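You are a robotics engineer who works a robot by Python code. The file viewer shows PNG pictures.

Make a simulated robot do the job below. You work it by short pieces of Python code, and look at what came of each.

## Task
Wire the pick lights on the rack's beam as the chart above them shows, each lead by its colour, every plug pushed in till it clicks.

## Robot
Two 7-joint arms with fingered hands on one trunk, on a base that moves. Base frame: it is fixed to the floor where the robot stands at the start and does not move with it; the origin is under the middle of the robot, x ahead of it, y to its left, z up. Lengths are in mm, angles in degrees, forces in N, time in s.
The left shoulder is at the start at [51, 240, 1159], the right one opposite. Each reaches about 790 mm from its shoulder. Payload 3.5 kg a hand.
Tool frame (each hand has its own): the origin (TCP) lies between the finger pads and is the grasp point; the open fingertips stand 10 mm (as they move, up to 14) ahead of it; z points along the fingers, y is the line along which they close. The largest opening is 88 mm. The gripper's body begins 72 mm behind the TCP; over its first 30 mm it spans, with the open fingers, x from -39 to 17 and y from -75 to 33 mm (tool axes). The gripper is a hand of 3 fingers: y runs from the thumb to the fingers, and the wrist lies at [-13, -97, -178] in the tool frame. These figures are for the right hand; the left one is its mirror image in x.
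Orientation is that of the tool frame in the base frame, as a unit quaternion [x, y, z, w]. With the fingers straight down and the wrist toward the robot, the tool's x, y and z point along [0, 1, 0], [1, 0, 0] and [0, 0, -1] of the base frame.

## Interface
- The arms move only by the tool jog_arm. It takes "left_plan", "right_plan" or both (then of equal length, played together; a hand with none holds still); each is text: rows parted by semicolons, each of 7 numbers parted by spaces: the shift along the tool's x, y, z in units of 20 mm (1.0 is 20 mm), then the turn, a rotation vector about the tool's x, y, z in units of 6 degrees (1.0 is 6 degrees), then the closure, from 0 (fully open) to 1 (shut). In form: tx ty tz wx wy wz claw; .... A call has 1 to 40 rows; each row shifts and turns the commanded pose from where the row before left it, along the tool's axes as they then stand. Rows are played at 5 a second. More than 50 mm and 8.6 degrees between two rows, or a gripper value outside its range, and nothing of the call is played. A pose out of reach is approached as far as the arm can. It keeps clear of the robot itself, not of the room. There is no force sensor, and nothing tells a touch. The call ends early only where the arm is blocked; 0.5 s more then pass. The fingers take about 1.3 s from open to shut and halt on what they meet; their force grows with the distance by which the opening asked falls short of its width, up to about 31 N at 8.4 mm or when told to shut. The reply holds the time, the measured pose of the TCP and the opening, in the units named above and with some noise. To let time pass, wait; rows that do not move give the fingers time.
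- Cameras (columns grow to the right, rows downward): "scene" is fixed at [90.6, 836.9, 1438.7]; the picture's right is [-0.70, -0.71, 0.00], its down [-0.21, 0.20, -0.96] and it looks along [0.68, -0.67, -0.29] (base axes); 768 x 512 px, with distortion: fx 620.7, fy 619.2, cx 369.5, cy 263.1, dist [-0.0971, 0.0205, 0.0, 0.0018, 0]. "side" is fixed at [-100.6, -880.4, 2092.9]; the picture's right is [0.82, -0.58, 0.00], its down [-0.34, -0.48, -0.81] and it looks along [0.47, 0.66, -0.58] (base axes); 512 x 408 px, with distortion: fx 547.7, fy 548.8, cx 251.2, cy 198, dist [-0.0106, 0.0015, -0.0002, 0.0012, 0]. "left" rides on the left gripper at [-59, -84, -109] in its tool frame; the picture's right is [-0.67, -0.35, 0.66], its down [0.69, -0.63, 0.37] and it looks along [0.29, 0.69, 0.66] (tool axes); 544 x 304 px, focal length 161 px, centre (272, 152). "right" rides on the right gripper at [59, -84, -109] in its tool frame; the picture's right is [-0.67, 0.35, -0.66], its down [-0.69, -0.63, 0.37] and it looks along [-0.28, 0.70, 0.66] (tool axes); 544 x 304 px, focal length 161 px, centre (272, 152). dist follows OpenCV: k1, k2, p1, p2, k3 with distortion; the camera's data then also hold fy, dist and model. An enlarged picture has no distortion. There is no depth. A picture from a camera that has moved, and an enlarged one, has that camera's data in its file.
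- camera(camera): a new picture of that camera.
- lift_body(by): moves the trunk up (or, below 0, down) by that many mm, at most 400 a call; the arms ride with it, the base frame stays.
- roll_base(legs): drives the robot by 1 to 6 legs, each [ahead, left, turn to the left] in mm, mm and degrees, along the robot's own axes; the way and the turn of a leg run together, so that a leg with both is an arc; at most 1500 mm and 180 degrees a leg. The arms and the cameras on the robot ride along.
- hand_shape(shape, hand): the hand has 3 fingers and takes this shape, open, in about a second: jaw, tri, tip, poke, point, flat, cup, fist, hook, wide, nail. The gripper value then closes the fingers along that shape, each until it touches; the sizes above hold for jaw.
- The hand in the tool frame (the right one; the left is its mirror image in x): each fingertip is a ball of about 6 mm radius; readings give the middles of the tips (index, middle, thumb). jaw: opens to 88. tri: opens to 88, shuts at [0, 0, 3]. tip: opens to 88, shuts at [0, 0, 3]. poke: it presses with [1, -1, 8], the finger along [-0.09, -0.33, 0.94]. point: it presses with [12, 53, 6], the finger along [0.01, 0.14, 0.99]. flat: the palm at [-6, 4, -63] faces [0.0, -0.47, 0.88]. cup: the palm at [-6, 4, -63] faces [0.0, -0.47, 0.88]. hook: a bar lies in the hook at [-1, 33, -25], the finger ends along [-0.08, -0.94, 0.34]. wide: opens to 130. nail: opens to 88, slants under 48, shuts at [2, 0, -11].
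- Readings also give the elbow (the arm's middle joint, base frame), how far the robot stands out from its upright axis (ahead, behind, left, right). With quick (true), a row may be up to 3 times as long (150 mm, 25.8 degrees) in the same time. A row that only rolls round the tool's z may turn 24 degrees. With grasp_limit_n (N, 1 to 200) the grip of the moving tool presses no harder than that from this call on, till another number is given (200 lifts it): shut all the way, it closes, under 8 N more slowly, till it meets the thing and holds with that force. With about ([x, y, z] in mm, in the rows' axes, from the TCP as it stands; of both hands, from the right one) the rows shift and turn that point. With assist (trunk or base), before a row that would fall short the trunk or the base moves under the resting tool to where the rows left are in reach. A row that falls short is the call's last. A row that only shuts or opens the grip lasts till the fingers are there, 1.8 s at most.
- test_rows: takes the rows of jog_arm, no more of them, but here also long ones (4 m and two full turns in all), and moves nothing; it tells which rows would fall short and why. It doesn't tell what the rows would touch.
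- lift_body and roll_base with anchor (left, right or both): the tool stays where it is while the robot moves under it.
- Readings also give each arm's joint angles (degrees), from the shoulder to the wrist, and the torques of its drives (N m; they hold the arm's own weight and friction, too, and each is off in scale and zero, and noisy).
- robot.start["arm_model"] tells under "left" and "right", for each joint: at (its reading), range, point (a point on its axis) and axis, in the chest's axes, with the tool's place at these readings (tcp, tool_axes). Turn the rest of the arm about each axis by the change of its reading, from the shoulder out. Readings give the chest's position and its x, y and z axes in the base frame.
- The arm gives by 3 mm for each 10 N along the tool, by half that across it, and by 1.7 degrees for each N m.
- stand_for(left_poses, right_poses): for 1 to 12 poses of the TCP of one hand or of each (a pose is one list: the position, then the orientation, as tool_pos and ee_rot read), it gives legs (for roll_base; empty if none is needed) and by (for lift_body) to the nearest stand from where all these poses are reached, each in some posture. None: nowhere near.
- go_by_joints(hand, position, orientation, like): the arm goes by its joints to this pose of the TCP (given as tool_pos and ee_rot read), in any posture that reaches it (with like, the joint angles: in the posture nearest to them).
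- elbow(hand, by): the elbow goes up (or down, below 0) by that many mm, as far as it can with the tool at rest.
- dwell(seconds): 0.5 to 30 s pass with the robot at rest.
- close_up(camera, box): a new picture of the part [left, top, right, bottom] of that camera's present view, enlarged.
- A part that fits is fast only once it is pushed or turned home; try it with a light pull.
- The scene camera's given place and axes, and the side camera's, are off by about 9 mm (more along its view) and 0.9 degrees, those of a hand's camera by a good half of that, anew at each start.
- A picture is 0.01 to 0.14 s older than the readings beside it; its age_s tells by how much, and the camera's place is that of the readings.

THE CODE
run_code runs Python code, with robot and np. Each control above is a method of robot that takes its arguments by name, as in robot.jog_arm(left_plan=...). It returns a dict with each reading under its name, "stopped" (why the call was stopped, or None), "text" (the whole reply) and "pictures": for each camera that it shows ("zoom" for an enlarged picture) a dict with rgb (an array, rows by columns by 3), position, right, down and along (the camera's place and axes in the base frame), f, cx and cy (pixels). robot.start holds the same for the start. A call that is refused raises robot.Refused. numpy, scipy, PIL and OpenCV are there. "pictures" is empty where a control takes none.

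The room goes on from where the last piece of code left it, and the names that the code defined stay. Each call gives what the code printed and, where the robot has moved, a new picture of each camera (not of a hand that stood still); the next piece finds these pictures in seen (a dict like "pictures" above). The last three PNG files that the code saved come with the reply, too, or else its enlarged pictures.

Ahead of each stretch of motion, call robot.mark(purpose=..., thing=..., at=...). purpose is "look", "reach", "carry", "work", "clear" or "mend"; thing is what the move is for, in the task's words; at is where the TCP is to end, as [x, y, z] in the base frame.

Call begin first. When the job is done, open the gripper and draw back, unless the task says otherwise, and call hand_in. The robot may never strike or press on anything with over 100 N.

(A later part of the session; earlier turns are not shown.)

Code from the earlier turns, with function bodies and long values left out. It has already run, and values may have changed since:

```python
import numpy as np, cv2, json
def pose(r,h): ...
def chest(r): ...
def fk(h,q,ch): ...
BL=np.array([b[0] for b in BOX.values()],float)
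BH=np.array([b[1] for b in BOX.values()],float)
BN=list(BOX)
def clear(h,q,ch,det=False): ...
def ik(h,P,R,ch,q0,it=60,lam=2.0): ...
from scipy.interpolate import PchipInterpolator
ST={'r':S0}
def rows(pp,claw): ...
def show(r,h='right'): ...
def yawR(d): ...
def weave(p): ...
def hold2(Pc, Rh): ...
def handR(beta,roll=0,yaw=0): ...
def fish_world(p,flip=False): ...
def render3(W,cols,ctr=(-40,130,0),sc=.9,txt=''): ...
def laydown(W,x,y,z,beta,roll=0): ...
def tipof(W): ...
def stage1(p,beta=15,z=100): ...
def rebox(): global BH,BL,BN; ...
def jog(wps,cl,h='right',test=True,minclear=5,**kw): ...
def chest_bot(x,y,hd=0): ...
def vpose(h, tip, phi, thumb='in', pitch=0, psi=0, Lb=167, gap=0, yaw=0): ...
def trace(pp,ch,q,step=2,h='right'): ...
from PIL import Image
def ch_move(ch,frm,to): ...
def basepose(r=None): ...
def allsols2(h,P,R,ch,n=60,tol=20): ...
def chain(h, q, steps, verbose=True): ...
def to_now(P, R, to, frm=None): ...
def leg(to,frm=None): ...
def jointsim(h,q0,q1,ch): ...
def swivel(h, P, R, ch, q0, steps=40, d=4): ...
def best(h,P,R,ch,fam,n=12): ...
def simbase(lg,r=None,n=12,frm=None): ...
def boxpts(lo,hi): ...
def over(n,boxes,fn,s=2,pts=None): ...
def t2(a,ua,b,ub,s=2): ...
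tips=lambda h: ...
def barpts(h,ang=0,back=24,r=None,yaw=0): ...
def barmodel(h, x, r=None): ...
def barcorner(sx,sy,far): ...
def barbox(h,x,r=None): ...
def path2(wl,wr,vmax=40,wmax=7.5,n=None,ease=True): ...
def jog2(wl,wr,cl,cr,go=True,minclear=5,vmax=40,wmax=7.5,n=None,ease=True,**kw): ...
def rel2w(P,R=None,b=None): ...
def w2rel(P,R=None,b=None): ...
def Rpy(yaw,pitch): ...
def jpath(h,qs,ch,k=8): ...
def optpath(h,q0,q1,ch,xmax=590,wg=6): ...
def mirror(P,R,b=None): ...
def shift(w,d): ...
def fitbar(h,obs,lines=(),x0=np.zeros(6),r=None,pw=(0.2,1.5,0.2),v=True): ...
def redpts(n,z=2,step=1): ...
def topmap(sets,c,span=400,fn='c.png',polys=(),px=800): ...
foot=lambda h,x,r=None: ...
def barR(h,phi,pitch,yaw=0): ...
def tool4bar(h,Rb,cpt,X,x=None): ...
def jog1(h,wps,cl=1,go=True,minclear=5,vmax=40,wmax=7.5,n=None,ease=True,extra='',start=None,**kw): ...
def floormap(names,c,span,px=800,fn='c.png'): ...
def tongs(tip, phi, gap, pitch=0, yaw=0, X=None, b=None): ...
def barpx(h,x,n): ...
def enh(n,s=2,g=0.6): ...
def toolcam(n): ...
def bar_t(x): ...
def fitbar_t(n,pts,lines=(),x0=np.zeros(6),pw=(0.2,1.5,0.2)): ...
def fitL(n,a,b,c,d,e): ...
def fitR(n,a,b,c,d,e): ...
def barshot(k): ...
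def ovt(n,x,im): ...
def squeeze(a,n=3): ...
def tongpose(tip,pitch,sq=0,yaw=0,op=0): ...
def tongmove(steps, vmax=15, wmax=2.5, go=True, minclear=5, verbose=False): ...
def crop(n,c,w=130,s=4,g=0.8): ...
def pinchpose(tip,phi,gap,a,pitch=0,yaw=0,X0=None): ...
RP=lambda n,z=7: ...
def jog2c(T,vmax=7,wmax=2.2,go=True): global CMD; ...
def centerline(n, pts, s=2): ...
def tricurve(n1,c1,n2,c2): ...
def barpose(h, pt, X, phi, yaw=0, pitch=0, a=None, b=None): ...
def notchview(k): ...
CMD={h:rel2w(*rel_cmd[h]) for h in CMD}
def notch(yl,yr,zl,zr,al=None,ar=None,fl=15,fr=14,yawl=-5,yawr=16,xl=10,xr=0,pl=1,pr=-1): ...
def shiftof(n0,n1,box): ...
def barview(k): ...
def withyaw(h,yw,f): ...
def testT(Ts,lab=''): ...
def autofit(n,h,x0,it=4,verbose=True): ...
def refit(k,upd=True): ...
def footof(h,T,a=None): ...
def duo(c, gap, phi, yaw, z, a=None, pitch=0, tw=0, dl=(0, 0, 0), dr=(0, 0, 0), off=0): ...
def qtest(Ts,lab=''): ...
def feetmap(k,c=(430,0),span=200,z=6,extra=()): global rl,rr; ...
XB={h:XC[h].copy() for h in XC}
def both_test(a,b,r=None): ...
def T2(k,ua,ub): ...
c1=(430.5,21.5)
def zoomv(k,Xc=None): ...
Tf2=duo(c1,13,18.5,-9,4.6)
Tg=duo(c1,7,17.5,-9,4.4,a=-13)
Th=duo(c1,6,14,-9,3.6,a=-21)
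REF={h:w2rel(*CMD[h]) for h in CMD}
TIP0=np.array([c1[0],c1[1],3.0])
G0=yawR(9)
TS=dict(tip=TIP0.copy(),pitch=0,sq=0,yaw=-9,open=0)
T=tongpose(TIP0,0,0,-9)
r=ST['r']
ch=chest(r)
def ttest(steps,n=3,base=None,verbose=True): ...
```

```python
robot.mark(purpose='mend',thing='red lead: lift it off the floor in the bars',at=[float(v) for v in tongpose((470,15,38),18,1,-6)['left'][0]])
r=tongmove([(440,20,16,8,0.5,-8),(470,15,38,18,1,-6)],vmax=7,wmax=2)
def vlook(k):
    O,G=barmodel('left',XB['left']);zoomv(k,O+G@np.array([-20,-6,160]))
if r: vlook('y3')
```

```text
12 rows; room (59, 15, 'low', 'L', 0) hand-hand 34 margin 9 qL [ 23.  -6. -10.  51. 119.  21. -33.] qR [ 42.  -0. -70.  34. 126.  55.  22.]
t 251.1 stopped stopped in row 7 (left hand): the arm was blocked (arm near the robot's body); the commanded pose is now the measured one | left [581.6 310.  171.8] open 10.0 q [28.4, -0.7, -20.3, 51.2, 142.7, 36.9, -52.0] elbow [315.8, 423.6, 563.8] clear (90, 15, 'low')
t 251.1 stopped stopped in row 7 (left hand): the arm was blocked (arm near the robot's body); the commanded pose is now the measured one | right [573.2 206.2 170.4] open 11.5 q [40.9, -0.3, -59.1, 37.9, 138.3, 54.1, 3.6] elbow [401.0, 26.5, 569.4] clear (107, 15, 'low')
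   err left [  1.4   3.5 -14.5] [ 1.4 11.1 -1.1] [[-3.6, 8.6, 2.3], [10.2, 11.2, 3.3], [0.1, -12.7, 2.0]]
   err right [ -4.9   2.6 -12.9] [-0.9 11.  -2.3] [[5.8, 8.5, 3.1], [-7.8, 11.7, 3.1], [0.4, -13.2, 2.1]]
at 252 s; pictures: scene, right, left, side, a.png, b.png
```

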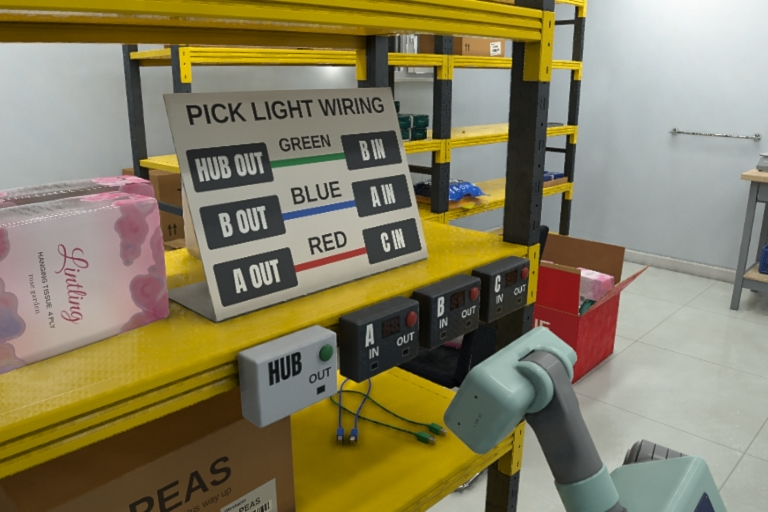

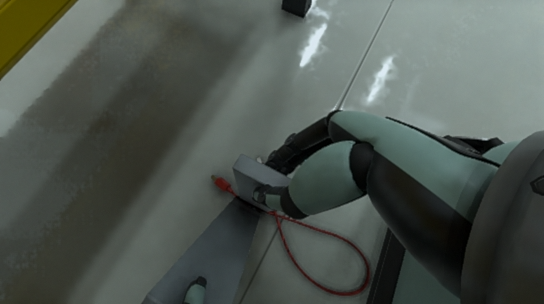

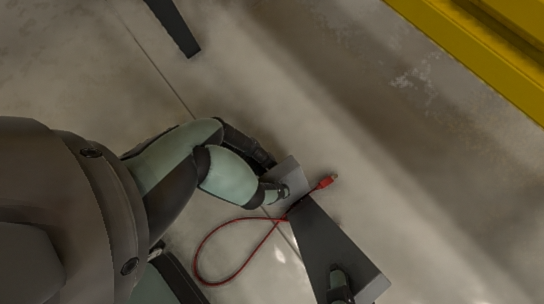

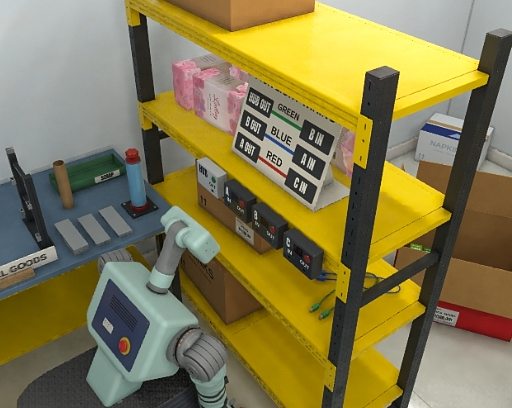

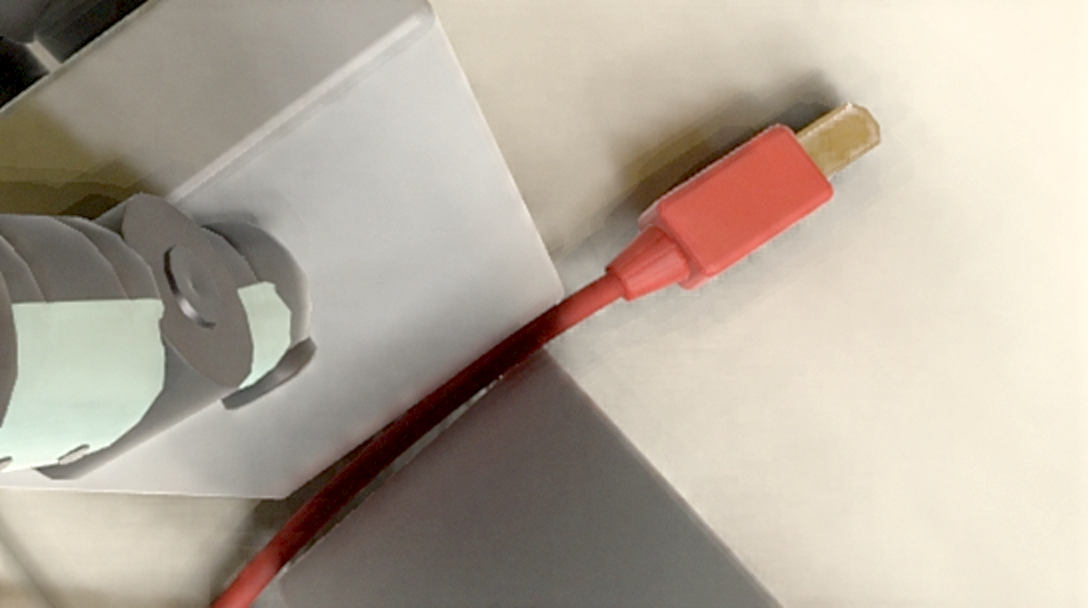

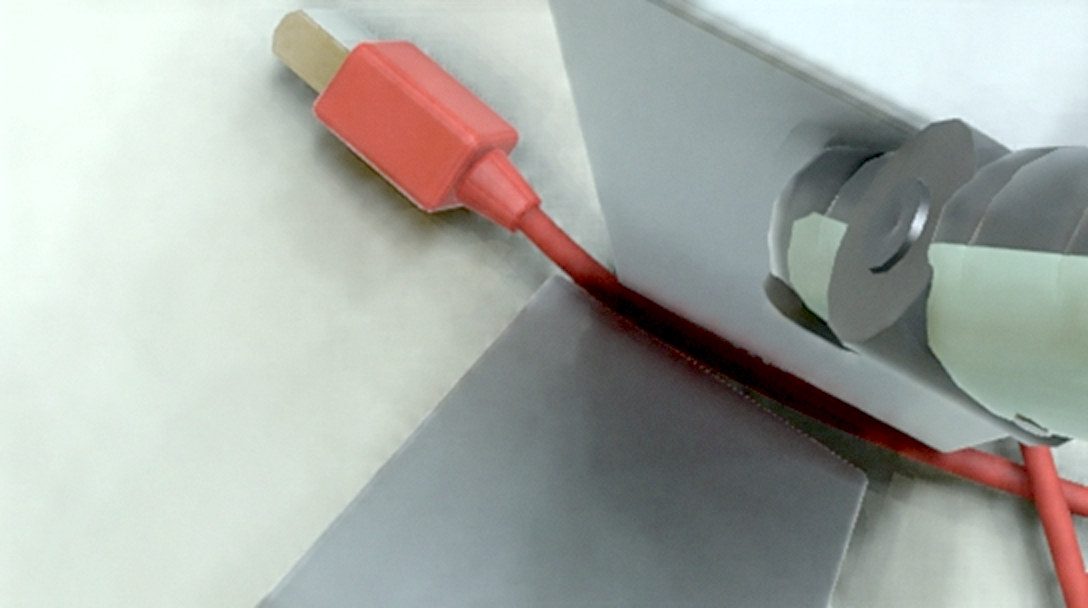

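```python
r=ST['r'];CMD={h:pose(r,h) for h in ('left','right')}
print(r['left_joint torques'],r['right_joint torques'])
for n,ua,ub in (('relief tip',(617,284),(527,217)),('metal tip',(866,118),(288,28)),('Lfront',(565,299),(557,273)),('Rfront',(543,349),(617,278)),('Lrear',(284,499),(869,481)),('Rrear',(279,578),(944,452))):print(n,T2('y3z',ua,ub))
barview('y3');Image.fromarray(np.vstack([enh('Ly3',g=0.7)[:500,200:900],enh('Ry3',g=0.7)[:500,200:900]])).save('c.png')
```

```text
[2.74, -1.37, -0.21, 3.09, 0.19, -0.35, 0.07] [6.82, -3.05, -0.12, 2.9, -0.46, -0.48, 0.03]
relief tip (array([473. ,  14. ,   1.5]), ([0.0, 0.0],))
metal tip (array([522.4,   3.8,  -1.3]), ([0.1, 0.1],))
Lfront (array([464.4,  18.9,   5.6]), ([0.4, 0.4],))
Rfront (array([456.1,  15.9,   4.8]), ([0.6, 0.6],))
Lrear (array([408.9,  27.5,   0.1]), ([1.1, 1.1],))
Rrear (array([400. ,  19.3,  -1. ]), ([0.9, 0.9],))
at 253 s; pictures: a.png, b.png, c.png
```

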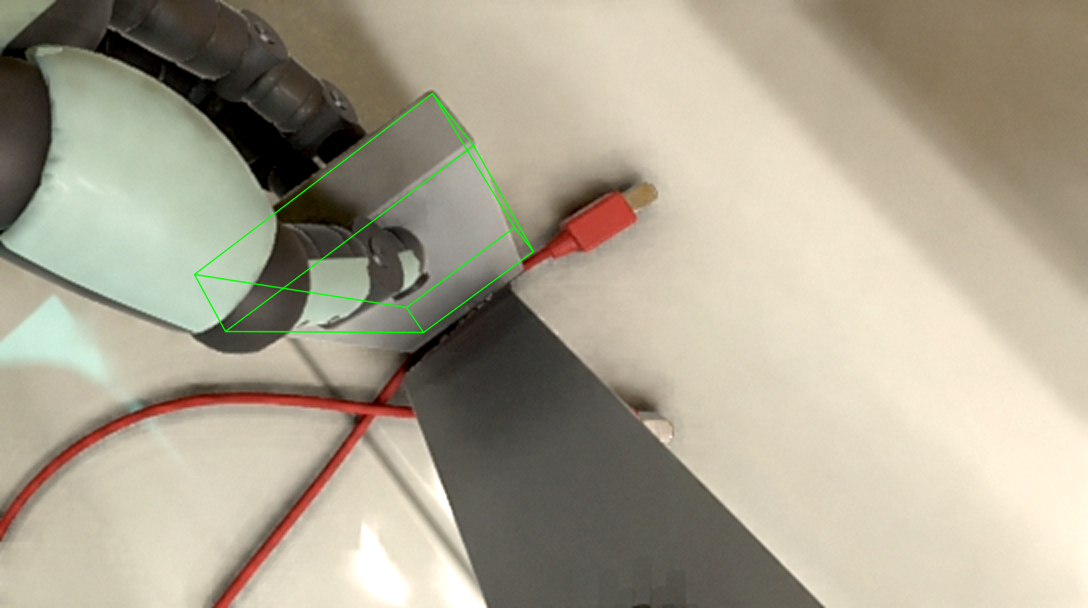

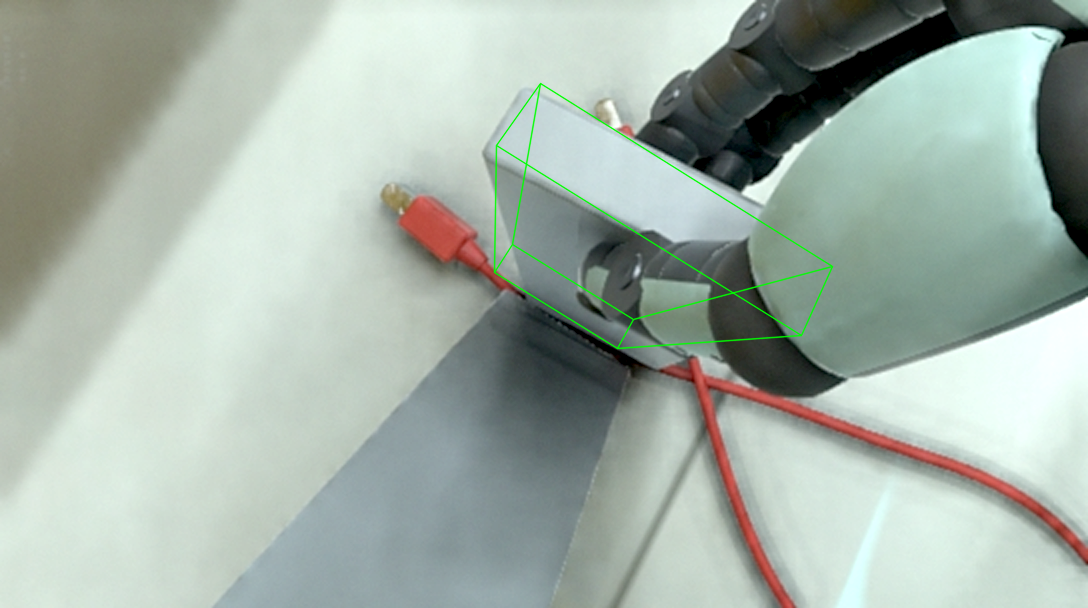

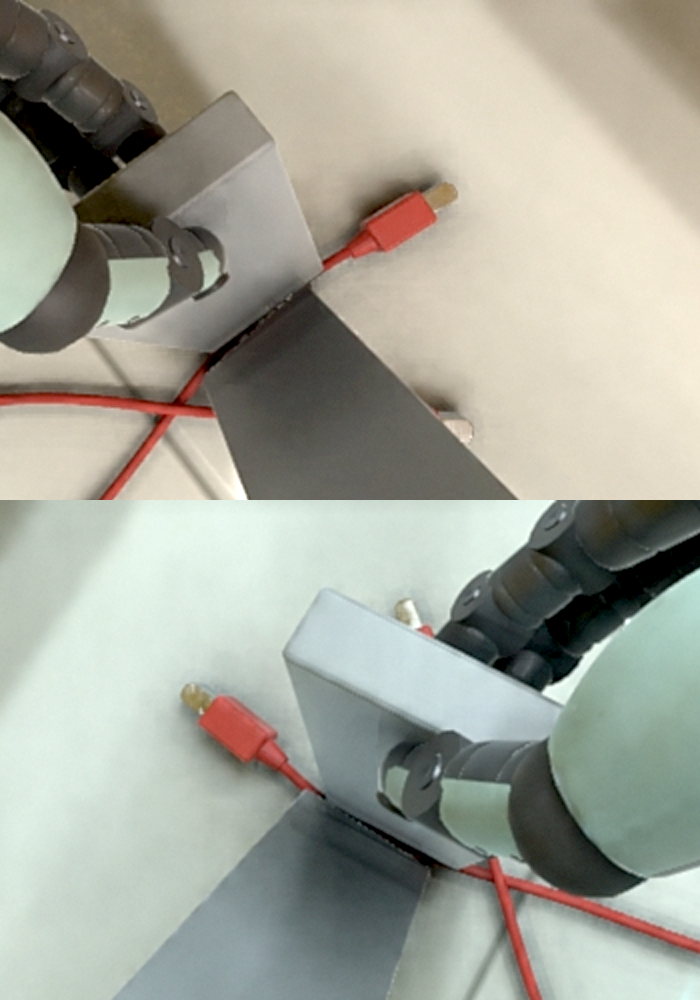

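```python
XB['left']=fitL('Ly3',(433,91),(475,141),(524,272),(410,352),(320,341))
XB['right']=fitR('Ry3',(524,88),(483,152),(524,297),(662,369),(690,361))
for h in ('left','right'):print(h,[w2rel(x).round(1) for x in foot(h,XB[h])])
r=ST['r'];ch=chest(r);q=np.array(r['left_joint angles']);P,R=pose(r,'left')
for q3 in (-10,-20,-30,-40,-50,-60,-70,-80):
    q0=q.copy()
    for k in range(12):
        q0[2]=q3;q0,ok=ik('left',P,R,ch,q0)
    pts=fk('left',q0,ch)[2];print(q3,ok,q0.round(),'elbow',w2rel(pts[3]).round(),'wrist',w2rel(pts[5]).round())
q=np.array(r['right_joint angles']);pts=fk('right',q,ch)[2];print('right',q,w2rel(pts[3]).round(),w2rel(pts[5]).round(),'shoulder',w2rel(pts[1]).round())
```

```text
Ly3 [  2.5  -0.4   2.9 -19.2  19.   -2. ] res [ 0.4 -0.1 -0.6  0.2 -0.7 -0.1  0.6  0.4  0.7]
Ry3 [ -0.3  -0.8  -0.5 -19.8 -26.9  -3.6] res [ 0.1 -0.1  0.2 -0.1  2.5  1.3 -2.1 -0.3 -1.3]
left [array([459.9,  17.7,  13.8]), array([461.9,  29.1,  10.6]), array([408. ,  37. ,   6.5]), array([406.1,  25.6,   9.7])]
right [array([395.6,  21.5,  11. ]), array([395.1,   9.8,   8.1]), array([449.6,   6.9,  10.8]), array([450.1,  18.5,  13.6])]
-10 True [ 28.  -5. -10.  49. 140.  33. -59.] elbow [172. 194. 567.] wrist [343. 106. 353.]
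-20 True [ 29.  -1. -20.  49. 143.  36. -51.] elbow [179. 211. 565.] wrist [343. 106. 353.]
-30 True [ 31.   3. -30.  50. 145.  39. -44.] elbow [190. 227. 564.] wrist [343. 106. 353.]
-40 True [ 34.   7. -40.  50. 148.  41. -36.] elbow [203. 242. 565.] wrist [343. 106. 353.]
-50 True [ 37.  11. -50.  50. 151.  43. -29.] elbow [219. 253. 567.] wrist [343. 106. 353.]
-60 True [ 41.  13. -60.  50. 155.  44. -21.] elbow [237. 261. 571.] wrist [343. 106. 353.]
-70 True [ 45.  15. -70.  50. 159.  46. -14.] elbow [256. 266. 575.] wrist [343. 106. 353.]
-80 True [ 49.  17. -79.  50. 162.  46.  -7.] elbow [273. 267. 581.] wrist [343. 106. 353.]
right [ 40.9  -0.3 -59.1  37.9 138.3  54.1   3.6] [ 226. -189.  572.] [309. -27. 349.] shoulder [ 175. -238.  866.]
at 253 s; pictures: none, as the robot has not moved
```

```python
r=robot.elbow(hand='left',by=6);show(r,'left');show(r,'right');print(r['text'][:300])
print(w2rel(np.array(r['left_elbow'])),w2rel(pose(r,'left')[0])-w2rel(CMD['left'][0]))
```

```text
t 253.8 stopped None | left [581.6 309.9 171.6] open 10.0 q [34.8, 9.7, -45.5, 51.5, 149.7, 42.9, -32.4] elbow [344.2, 461.1, 566.3] clear (91, 15, 'low')
t 253.8 stopped None | right [572.2 205.5 169.8] open 11.4 q [40.8, -0.3, -59.1, 37.9, 138.2, 54.0, 3.8] elbow [399.4, 28.3, 567.3] clear (107, 15, 'low')
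time: 253.8
left_tool_pos: [581.6, 309.9, 171.6]
left_ee_rot: [0.034, 0.933, -0.301, 0.193]
left_opening: 10.0
left_shape: jaw
left_fingertips: [[-3.6, 8.6, 2.3], [8.6, 11.2, 3.4], [0.1, -12.7, 2.0]]
left_joint angles: [34.8, 9.7, -45.5, 51.5, 149.7, 42.9, -32.4]
left_joint torques: [3.83, -0.27, 1.
[206.8 247.4 566.3] [-0.  -0.1 -0.2]
at 254 s; pictures: scene, side
```

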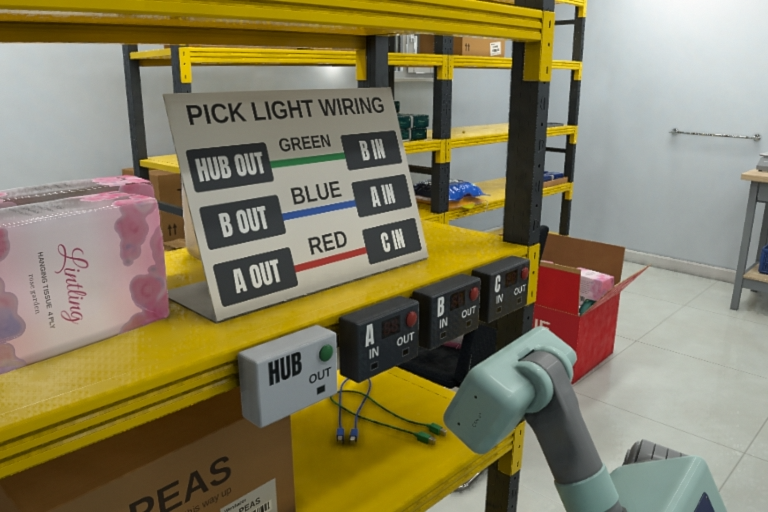

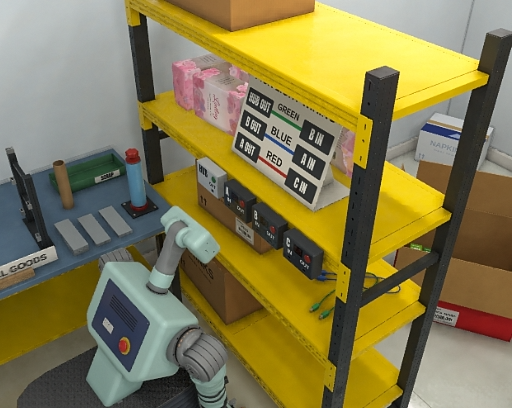

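```python
def shifted(T,d,dl=(0,0,0),dr=(0,0,0)):
    G=yawR(basepose()[2]);return {h:(T[h][0]+G@(np.array(d,float)+e),T[h][1]) for h,e in (('left',dl),('right',dr))}
Tb=shifted(CMD,(-21,3,1))
DZ={'left':-5.3,'right':-5.0}
Tc=duo((418,23),22,18,-8,15,pitch=1,a=-10.5)
testT([Tb,Tc])
robot.mark(purpose='mend',thing='red lead on the floor: catch it anew at the strain relief',at=[float(v) for v in Tc['left'][0]])
r=jog2c([Tb,Tc],vmax=7,wmax=2)
if r:
    XB['left'][3]=-10.5;XB['right'][3]=-10.5
    barview('y4');zoomv('y4',rel2w((440,20,6)));Image.fromarray(np.hstack([ovt('Ly4',XB['left'],enh('Ly4',g=0.8))[:,250:794],ovt('Ry4',XB['right'],enh('Ry4',g=0.7))[:,250:794]])).save('c.png')
```

```text
4 rows; room (84, 15, 'low', 'L', 4) hand-hand 19 margin 14 qL [ 36.   9. -46.  50. 148.  52. -36.] qR [ 43.  -5. -57.  29. 140.  58.   4.]
     OK
9 rows; room (84, 15, 'low', 'L', 9) hand-hand 19 margin 14 qL [ 36.   9. -46.  50. 148.  52. -36.] qR [ 43.  -4. -57.  30. 140.  58.   4.]
t 255.9 stopped None | left [576.3 327.1 165.9] open 9.6 q [35.3, 9.3, -45.5, 51.2, 148.2, 51.2, -35.9] elbow [348.0, 461.7, 564.1] clear (87, 15, 'low')
t 255.9 stopped None | right [568.1 188.4 165.4] open 10.3 q [43.5, -2.2, -62.5, 33.2, 143.9, 60.5, 5.1] elbow [406.4, 38.2, 576.5] clear (104, 15, 'low')
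   err left [ 0.2 -0.1 -2.4] [ 0.7 -0.2  0.2] [[-5.1, 10.9, 3.1], [8.5, 11.3, 4.3], [0.2, -12.2, 1.6]] [3.24, 0.29, 0.98, 2.82, -0.25, -0.02, 0.08]
   err right [0.2 0.2 0.6] [ 0.4  0.1 -0.2] [[3.3, 11.7, 2.3], [-9.0, 10.3, 3.0], [3.2, -10.9, 2.4]] [6.37, -2.9, 0.33, 2.01, -0.32, 0.18, -0.02]
at 256 s; pictures: scene, right, left, side, a.png, b.png, c.png
```

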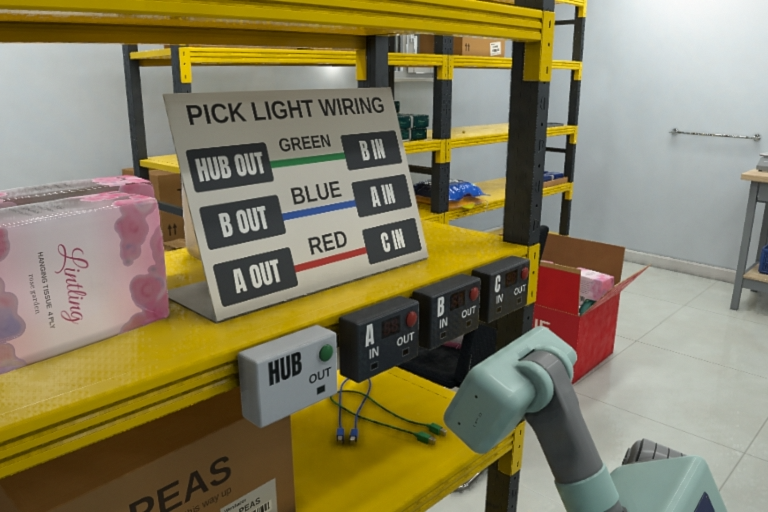

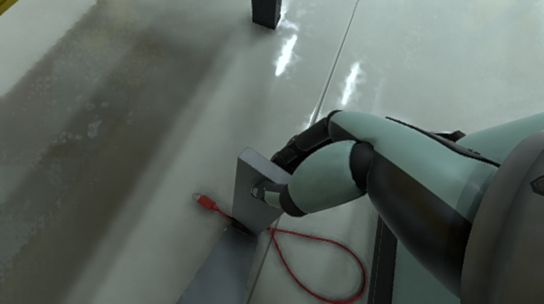

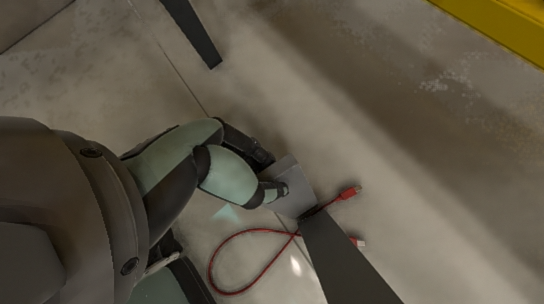

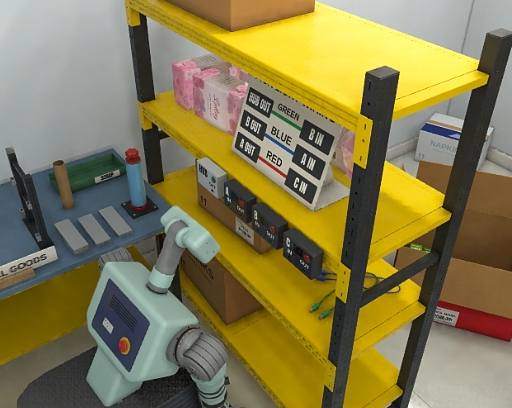

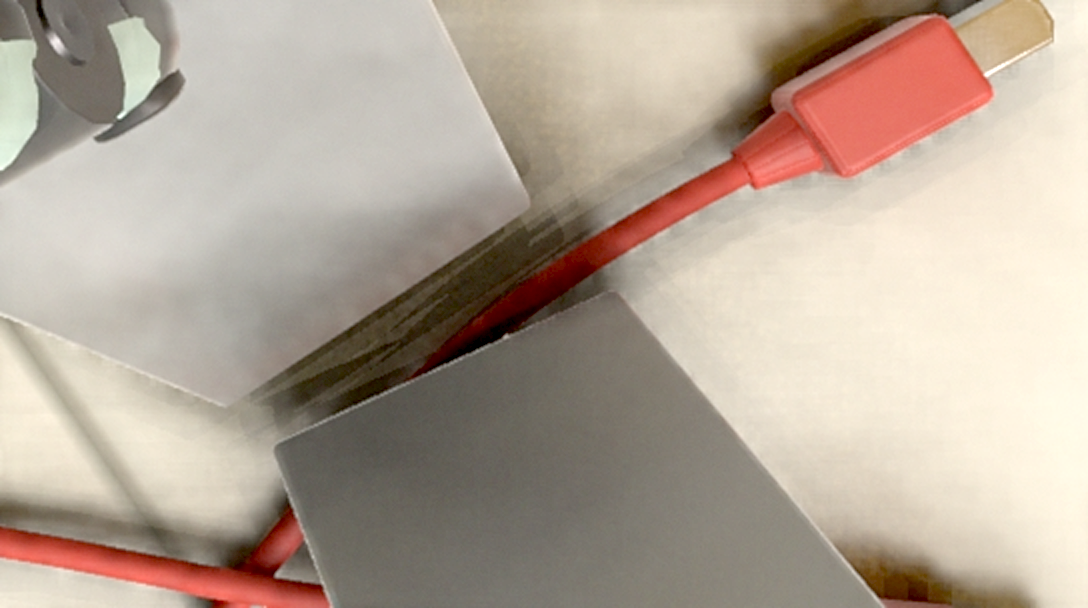

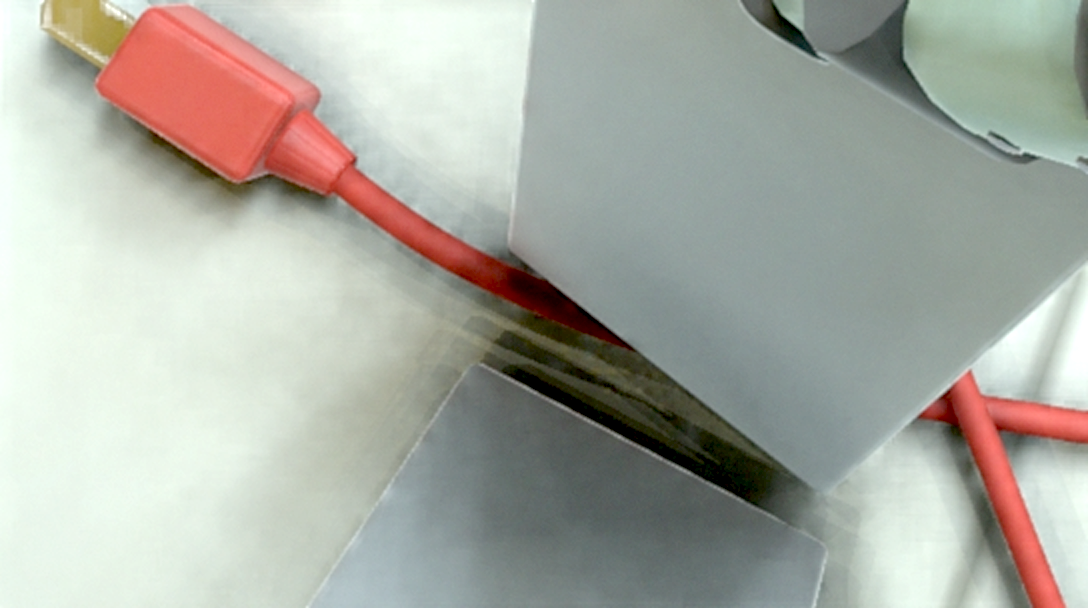

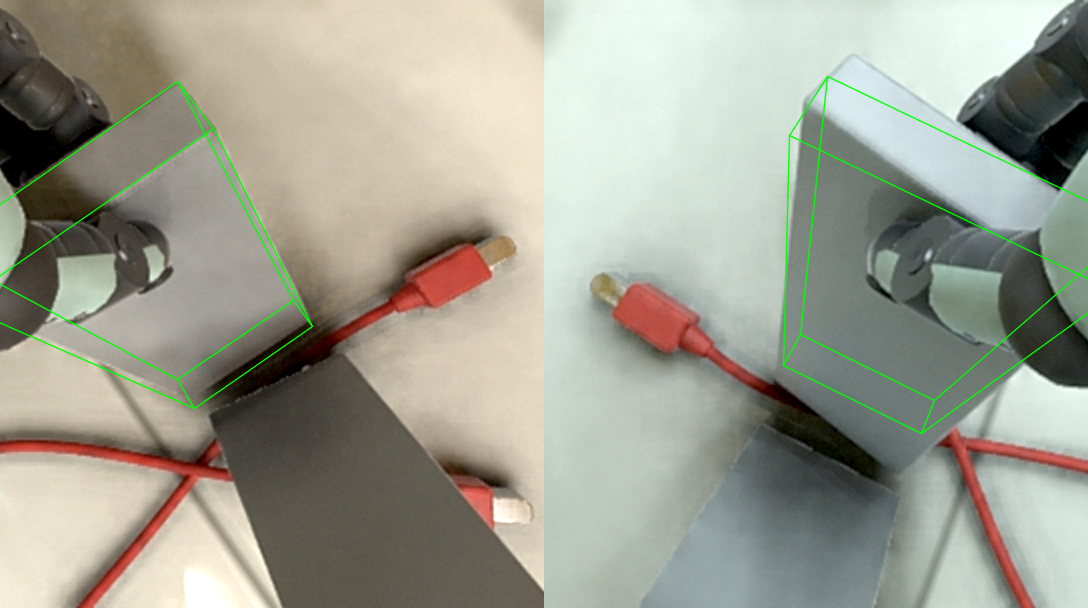

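```python
for n,ua,ub in (('top rl',(795,100),(237,179)),('top rr',(845,176),(293,100)),('top fr',(992,92),(152,10)),('relief tip',(743,170),(345,175)),('Lfront',(530,207),(478,362)),('Rfront',(615,290),(508,248)),('Lrear',(226,408),(828,545)),('Rrear',(273,447),(820,493))):print(n,T2('y4z',ua,ub))
b_old=basepose()
r=robot.roll_base(legs=[[8,32,0]],anchor='both');show(r,'left');show(r,'right');print(basepose(),r['stands out'])
for h in ('left','right'):print(pose(r,h)[0]-CMD[h][0])
barview('y5');zoomv('y5',rel2w((440,20,6),b=b_old));Image.fromarray(np.hstack([enh('Ly5',g=0.8)[:,250:794],enh('Ry5',g=0.7)[:,250:794]])).save('c.png')
```

```text
top rl (array([488.2,  16.7,   5.8]), ([0.6, 0.6],))
top rr (array([485.4,   4.4,   4.9]), ([0.9, 0.9],))
top fr (array([510.1,  -1.2,   3.8]), ([1.0, 1.0],))
relief tip (array([476.1,  13.1,  -2.8]), ([0.9, 0.9],))
Lfront (array([447.8,  30.6,   0.9]), ([0.9, 0.9],))
Rfront (array([448.7,  14.5,   4.2]), ([0.9, 0.9],))
Lrear (array([392.2,  39.3,  -0.3]), ([0.9, 0.9],))
Rrear (array([395.3,  31.5,   7.6]), ([0.5, 0.5],))
t 257.1 stopped None | left [576.7 326.9 166.3] open 9.6 q [36.6, 4.6, -46.1, 47.4, 144.7, 53.1, -34.0] elbow [358.3, 467.8, 566.7] clear (78, 1, 'bench')
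t 257.1 stopped None | right [567.3 187.6 165. ] open 9.6 q [39.3, 5.1, -62.1, 44.3, 143.1, 63.3, 2.0] elbow [403.0, 33.9, 569.1] clear (102, 15, 'low')
[162.8 227.1   5.2] [435.0, 251.0, 305.0, 304.0]
[ 0.6 -0.3 -2. ]
[-0.6 -0.6  0.2]
at 257 s; pictures: scene, side, a.png, b.png, c.png
```

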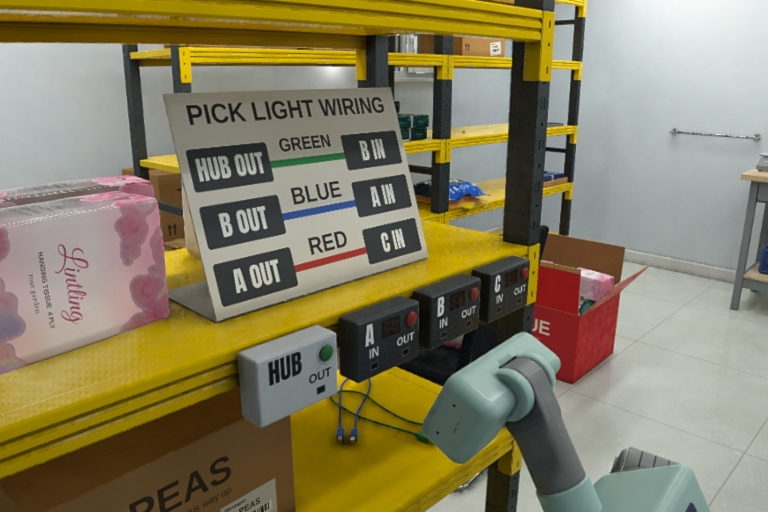

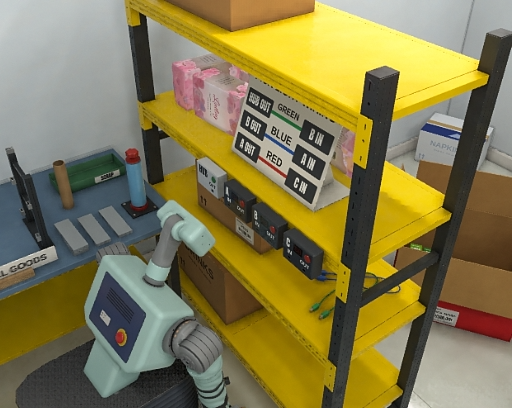

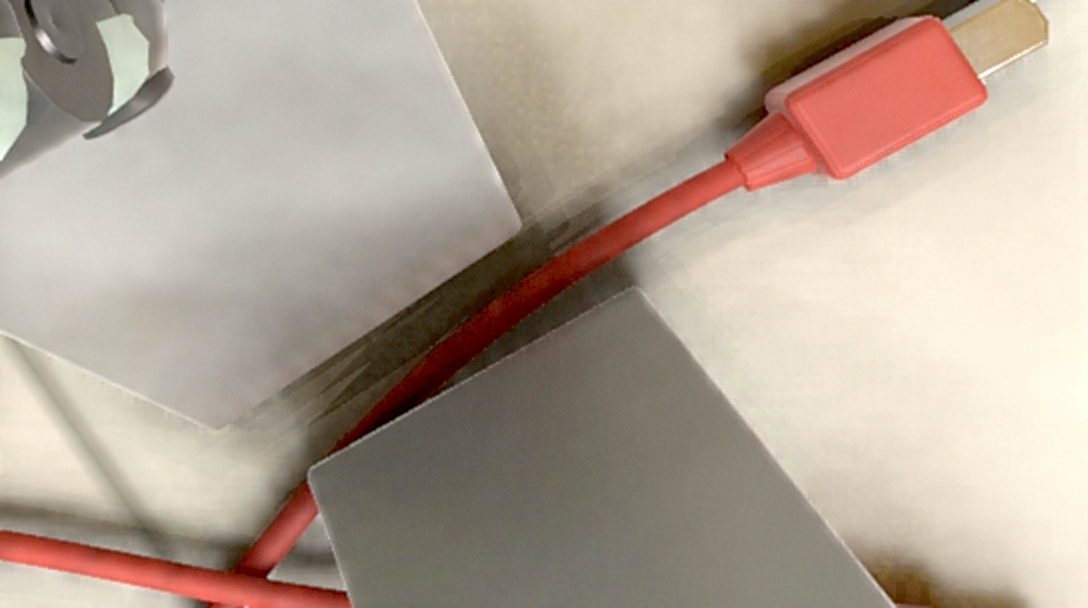

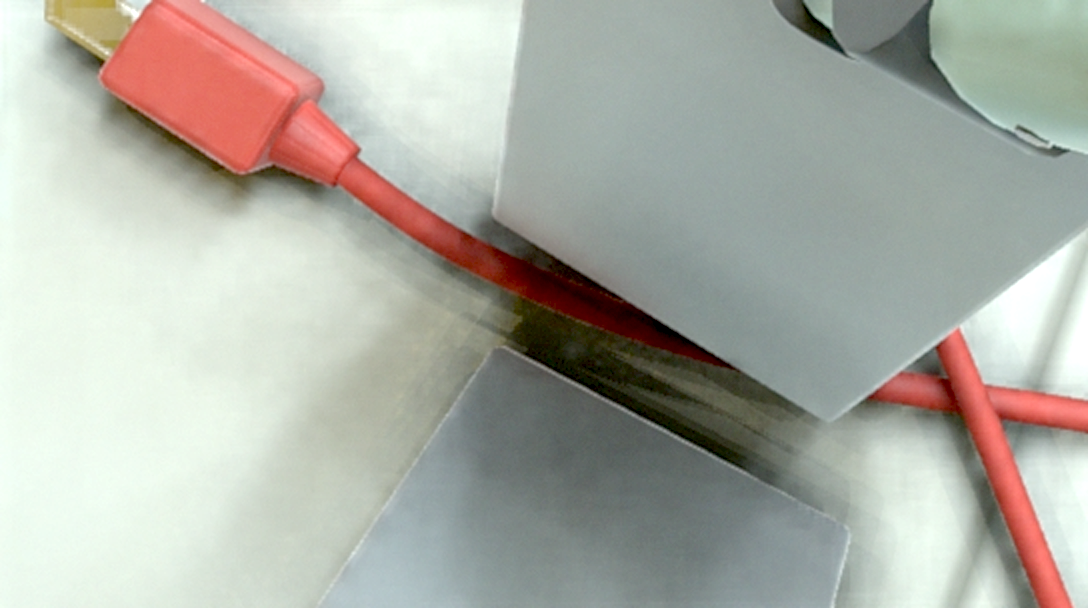

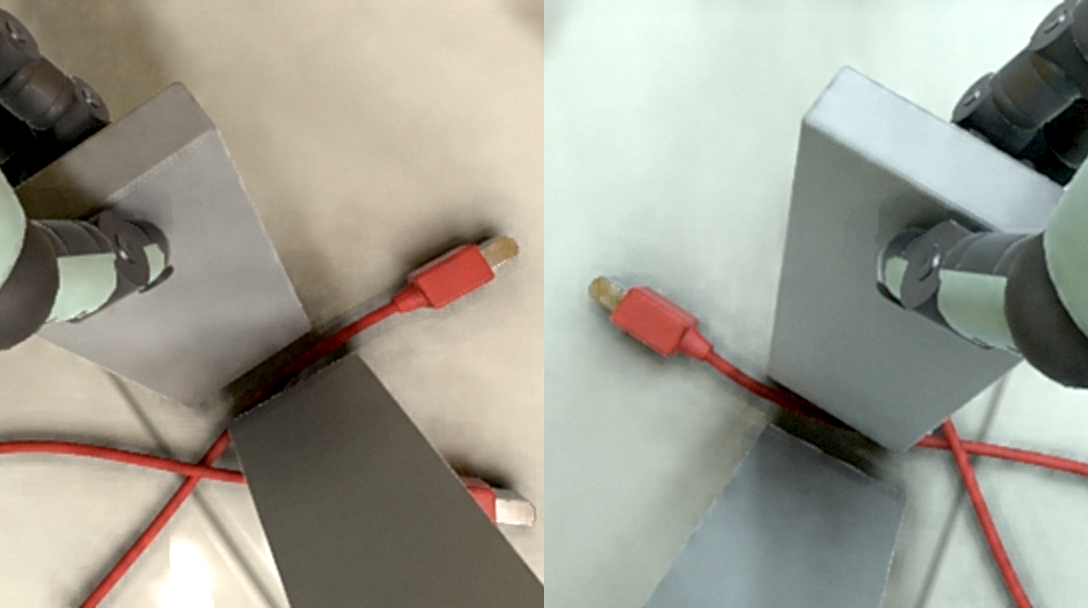

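```python
XB['left']=fitL('Ly5',(428,81),(465,128),(562,330),(446,409),(320,351))
XB['right']=fitR('Ry5',(552,66),(507,121),(474,373),(611,453),(706,373))
for h in ('left','right'):print(h,[w2rel(x).round(1) for x in foot(h,XB[h])],ST['r'][h+'_fingertips'])
for n,ua,ub in (('top rl',(789,102),(241,171)),('top rr',(838,179),(298,92)),('top fl',(936,18),(102,75)),('relief tip',(736,172),(348,167)),('Lfront',(522,228),(497,345)),('Rfront',(638,286),(492,216)),('Lrear',(217,432),(851,530)),('Rrear',(306,472),(830,422))):print(n,T2('y5z',ua,ub))
feetmap('y5',(430,-10))
```

```text
Ly5 [  2.6   0.1   3.8 -10.1  19.2  -1.9] res [ 0.4  0.1 -0.3 -0.2  0.7 -0.5 -0.7  0.3 -0.4]
Ry5 [ -1.    0.6   0.8  -8.8 -25.6   0.2] res [-1.8  0.2  1.  -0.7  0.6  0.3 -1.2 -1.   2. ]
left [array([441.8,  -2.5,   7.6]), array([443.5,   8.8,   3.8]), array([389.5,  16.8,   2.9]), array([387.8,   5.5,   6.7])] [[-5.1, 10.9, 3.1], [8.5, 11.3, 4.3], [-0.9, -11.7, 2.5]]
right [array([389.2,  -7.6,  10.7]), array([387. , -18.6,   6.4]), array([440.5, -29.5,   7.5]), array([442.7, -18.5,  11.8])] [[3.4, 10.5, 3.4], [-8.3, 10.9, 3.2], [0.8, -9.5, 1.4]]
top rl (array([483.5, -14.9,   1.4]), ([0.3, 0.3],))
top rr (array([480.5, -27.4,   0.2]), ([0.0, 0.0],))
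top fl (array([509.1, -21.1,  -1.7]), ([0.1, 0.1],))
relief tip (array([471.2, -18.5,  -7.5]), ([0.1, 0.1],))
Lfront (array([440.6,  -2.5,  -3.1]), ([0.0, 0.0],))
Rfront (array([447.3, -19.3,  -0.7]), ([0.1, 0.1],))
Lrear (array([383.8,   6.3,  -3.7]), ([0.3, 0.3],))
Rrear (array([390.8,  -6.5,  -2.4]), ([0.1, 0.1],))
at 257 s; pictures: c.png
```

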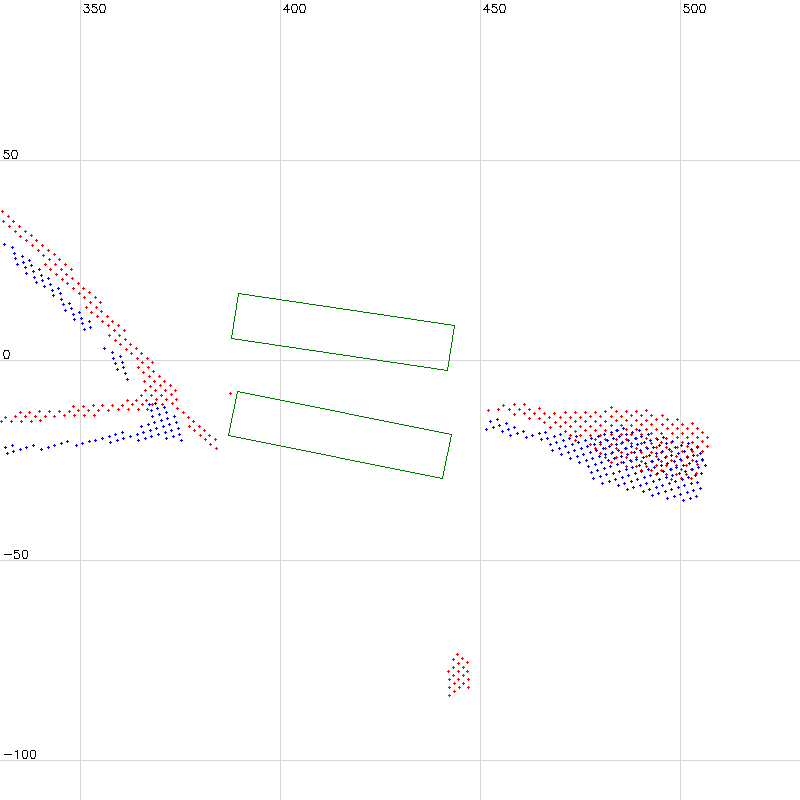

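```python
XB['left'][3]=-10.1;XB['right'][3]=-9.5
DZ={'left':-3.3,'right':-1.5}
c2=(451.5,-15.6);DR=(-5.5,0,0)
Ta=duo((440,-13.5),21,18.5,-10,12.5,tw=2,dr=DR);Tb=duo(c2,19,18.5,-10,9,tw=2.5,dr=DR);Tc=duo(c2,18,18.5,-10,5.5,tw=2.5,dr=DR)
Th=duo(c2,9,14,-10,4.5,a=-21,tw=2.5,dr=DR)
testT([Ta,Tb,Tc]);testT([Ta,Tb,Tc,Th])
r=jog2c([Ta,Tb,Tc],vmax=6,wmax=2)
if r:
    zoomv('y6',rel2w((465,-17,6)))
    for h in ('left','right'):print(h,[w2rel(x).round(1) for x in foot(h,XB[h])])
```

```text
3 rows; room (36, 15, 'low', 'L', 3) hand-hand 20 margin 12 qL [ 48.  -1. -44.  28. 152.  42. -36.] qR [ 45.   3. -60.  34. 149.  56.  -2.]
     OK
 4 rows; room (37, 15, 'low', 'L', 3) hand-hand 20 margin 5 qL [ 46.   0. -42.  31. 159.  37. -41.] qR [ 43.   5. -60.  38. 149.  49.   0.]
     OK
10 rows; room (36, 15, 'low', 'L', 10) hand-hand 20 margin 12 qL [ 48.  -1. -44.  28. 152.  42. -36.] qR [ 45.   3. -60.  34. 149.  56.  -2.]
t 259.5 stopped None | left [623.1 321.7 159.4] open 9.3 q [47.5, -0.7, -42.8, 28.7, 151.6, 42.3, -36.8] elbow [410.7, 435.1, 582.5] clear (37, 15, 'low')
t 259.5 stopped None | right [604.1 184.8 160.8] open 9.6 q [44.0, 3.5, -59.4, 36.3, 147.4, 56.6, -2.8] elbow [428.4, 44.1, 570.7] clear (66, 15, 'low')
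   err left [ 0.6 -0.  -2. ] [ 0.2 -0.  -0. ] [[-5.1, 10.9, 3.1], [8.7, 9.7, 3.0], [-0.9, -11.7, 2.5]] [4.73, -1.06, 0.85, 2.24, 0.05, -0.06, 0.04]
   err right [-0.5 -0.6  0.4] [0.4 0.4 0.2] [[3.4, 10.5, 3.4], [-8.2, 12.7, 2.9], [0.0, -10.6, 2.6]] [7.03, -1.98, 0.49, 1.5, -0.19, -0.08, 0.05]
left [array([480.2, -12.9,   0.4]), array([482.7,  -1.8,  -3.4]), array([429.4,  10. ,  -3.4]), array([426.9,  -1.1,   0.4])]
right [array([418.3, -19.3,   4.7]), array([416.8, -30.6,   0.8]), array([470.9, -37.9,   1.2]), array([472.4, -26.6,   5. ])]
at 259 s; pictures: scene, right, left, side, a.png, b.png
```

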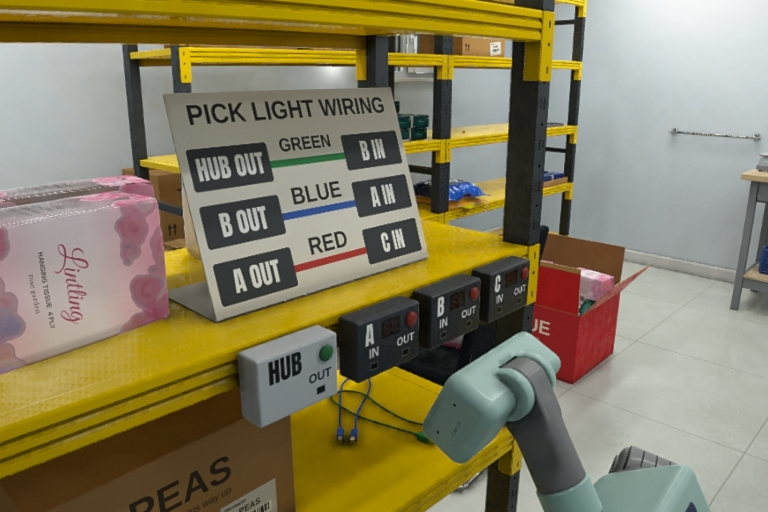

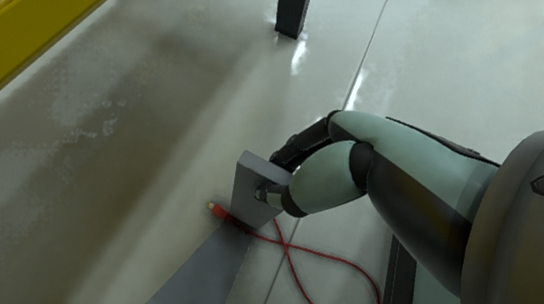

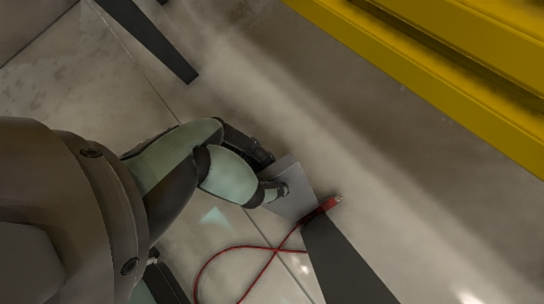

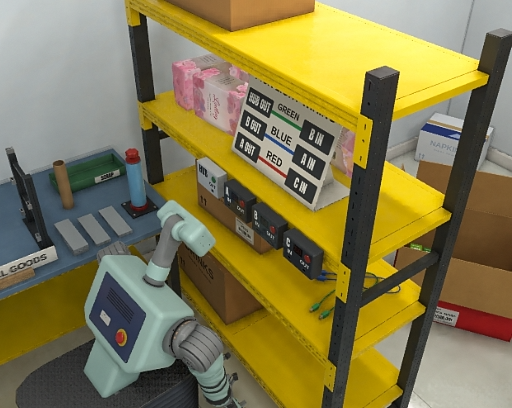

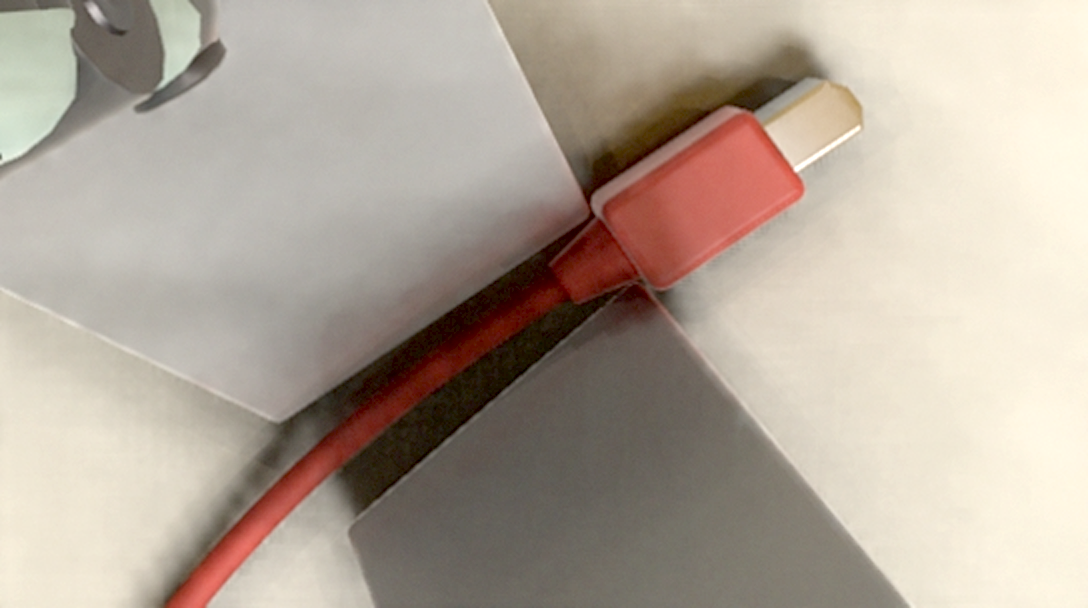

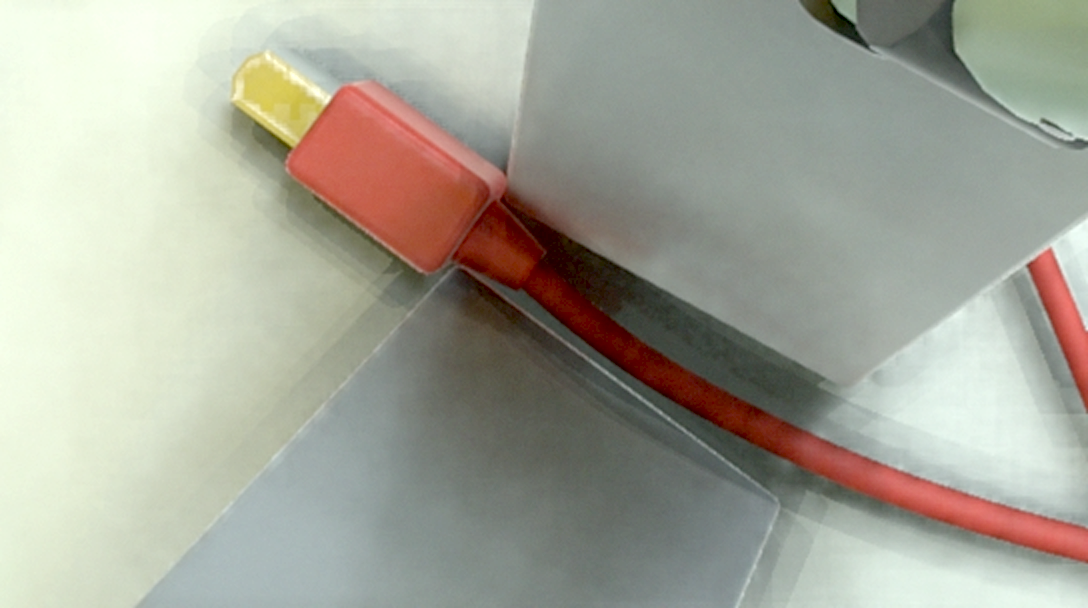

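```python
for n,ua,ub in (('top rl',(603,208),(427,270)),('top rr',(661,288),(489,192)),('top fl',(748,110),(288,164)),('top fr',(803,190),(345,88)),('relief tip',(562,283),(533,270)),('Lfront',(590,213),(456,264)),('Rfront',(637,281),(505,192)),('Lrear',(279,422),(780,505)),('Rrear',(347,528),(850,388))):print(n,T2('y6z',ua,ub))
```

```text
top rl (array([481.5, -14.8,   3.8]), ([0.5, 0.5],))
top rr (array([478.3, -27.4,   4.4]), ([0.1, 0.1],))
top fl (array([506.2, -20.5,   2.2]), ([0.1, 0.1],))
top fr (array([502.9, -32.8,   4.1]), ([0.2, 0.2],))
relief tip (array([468.9, -18.6,  -4.3]), ([0.1, 0.1],))
Lfront (array([479.5, -15.2,  -5.7]), ([0.3, 0.3],))
Rfront (array([477.1, -26.4,  -6.1]), ([0.4, 0.4],))
Lrear (array([423.9,  -2.4,  -5.1]), ([0.2, 0.2],))
Rrear (array([420.2, -19.6,  -6.6]), ([0.0, 0.0],))
at 259 s; pictures: none, as the robot has not moved
```

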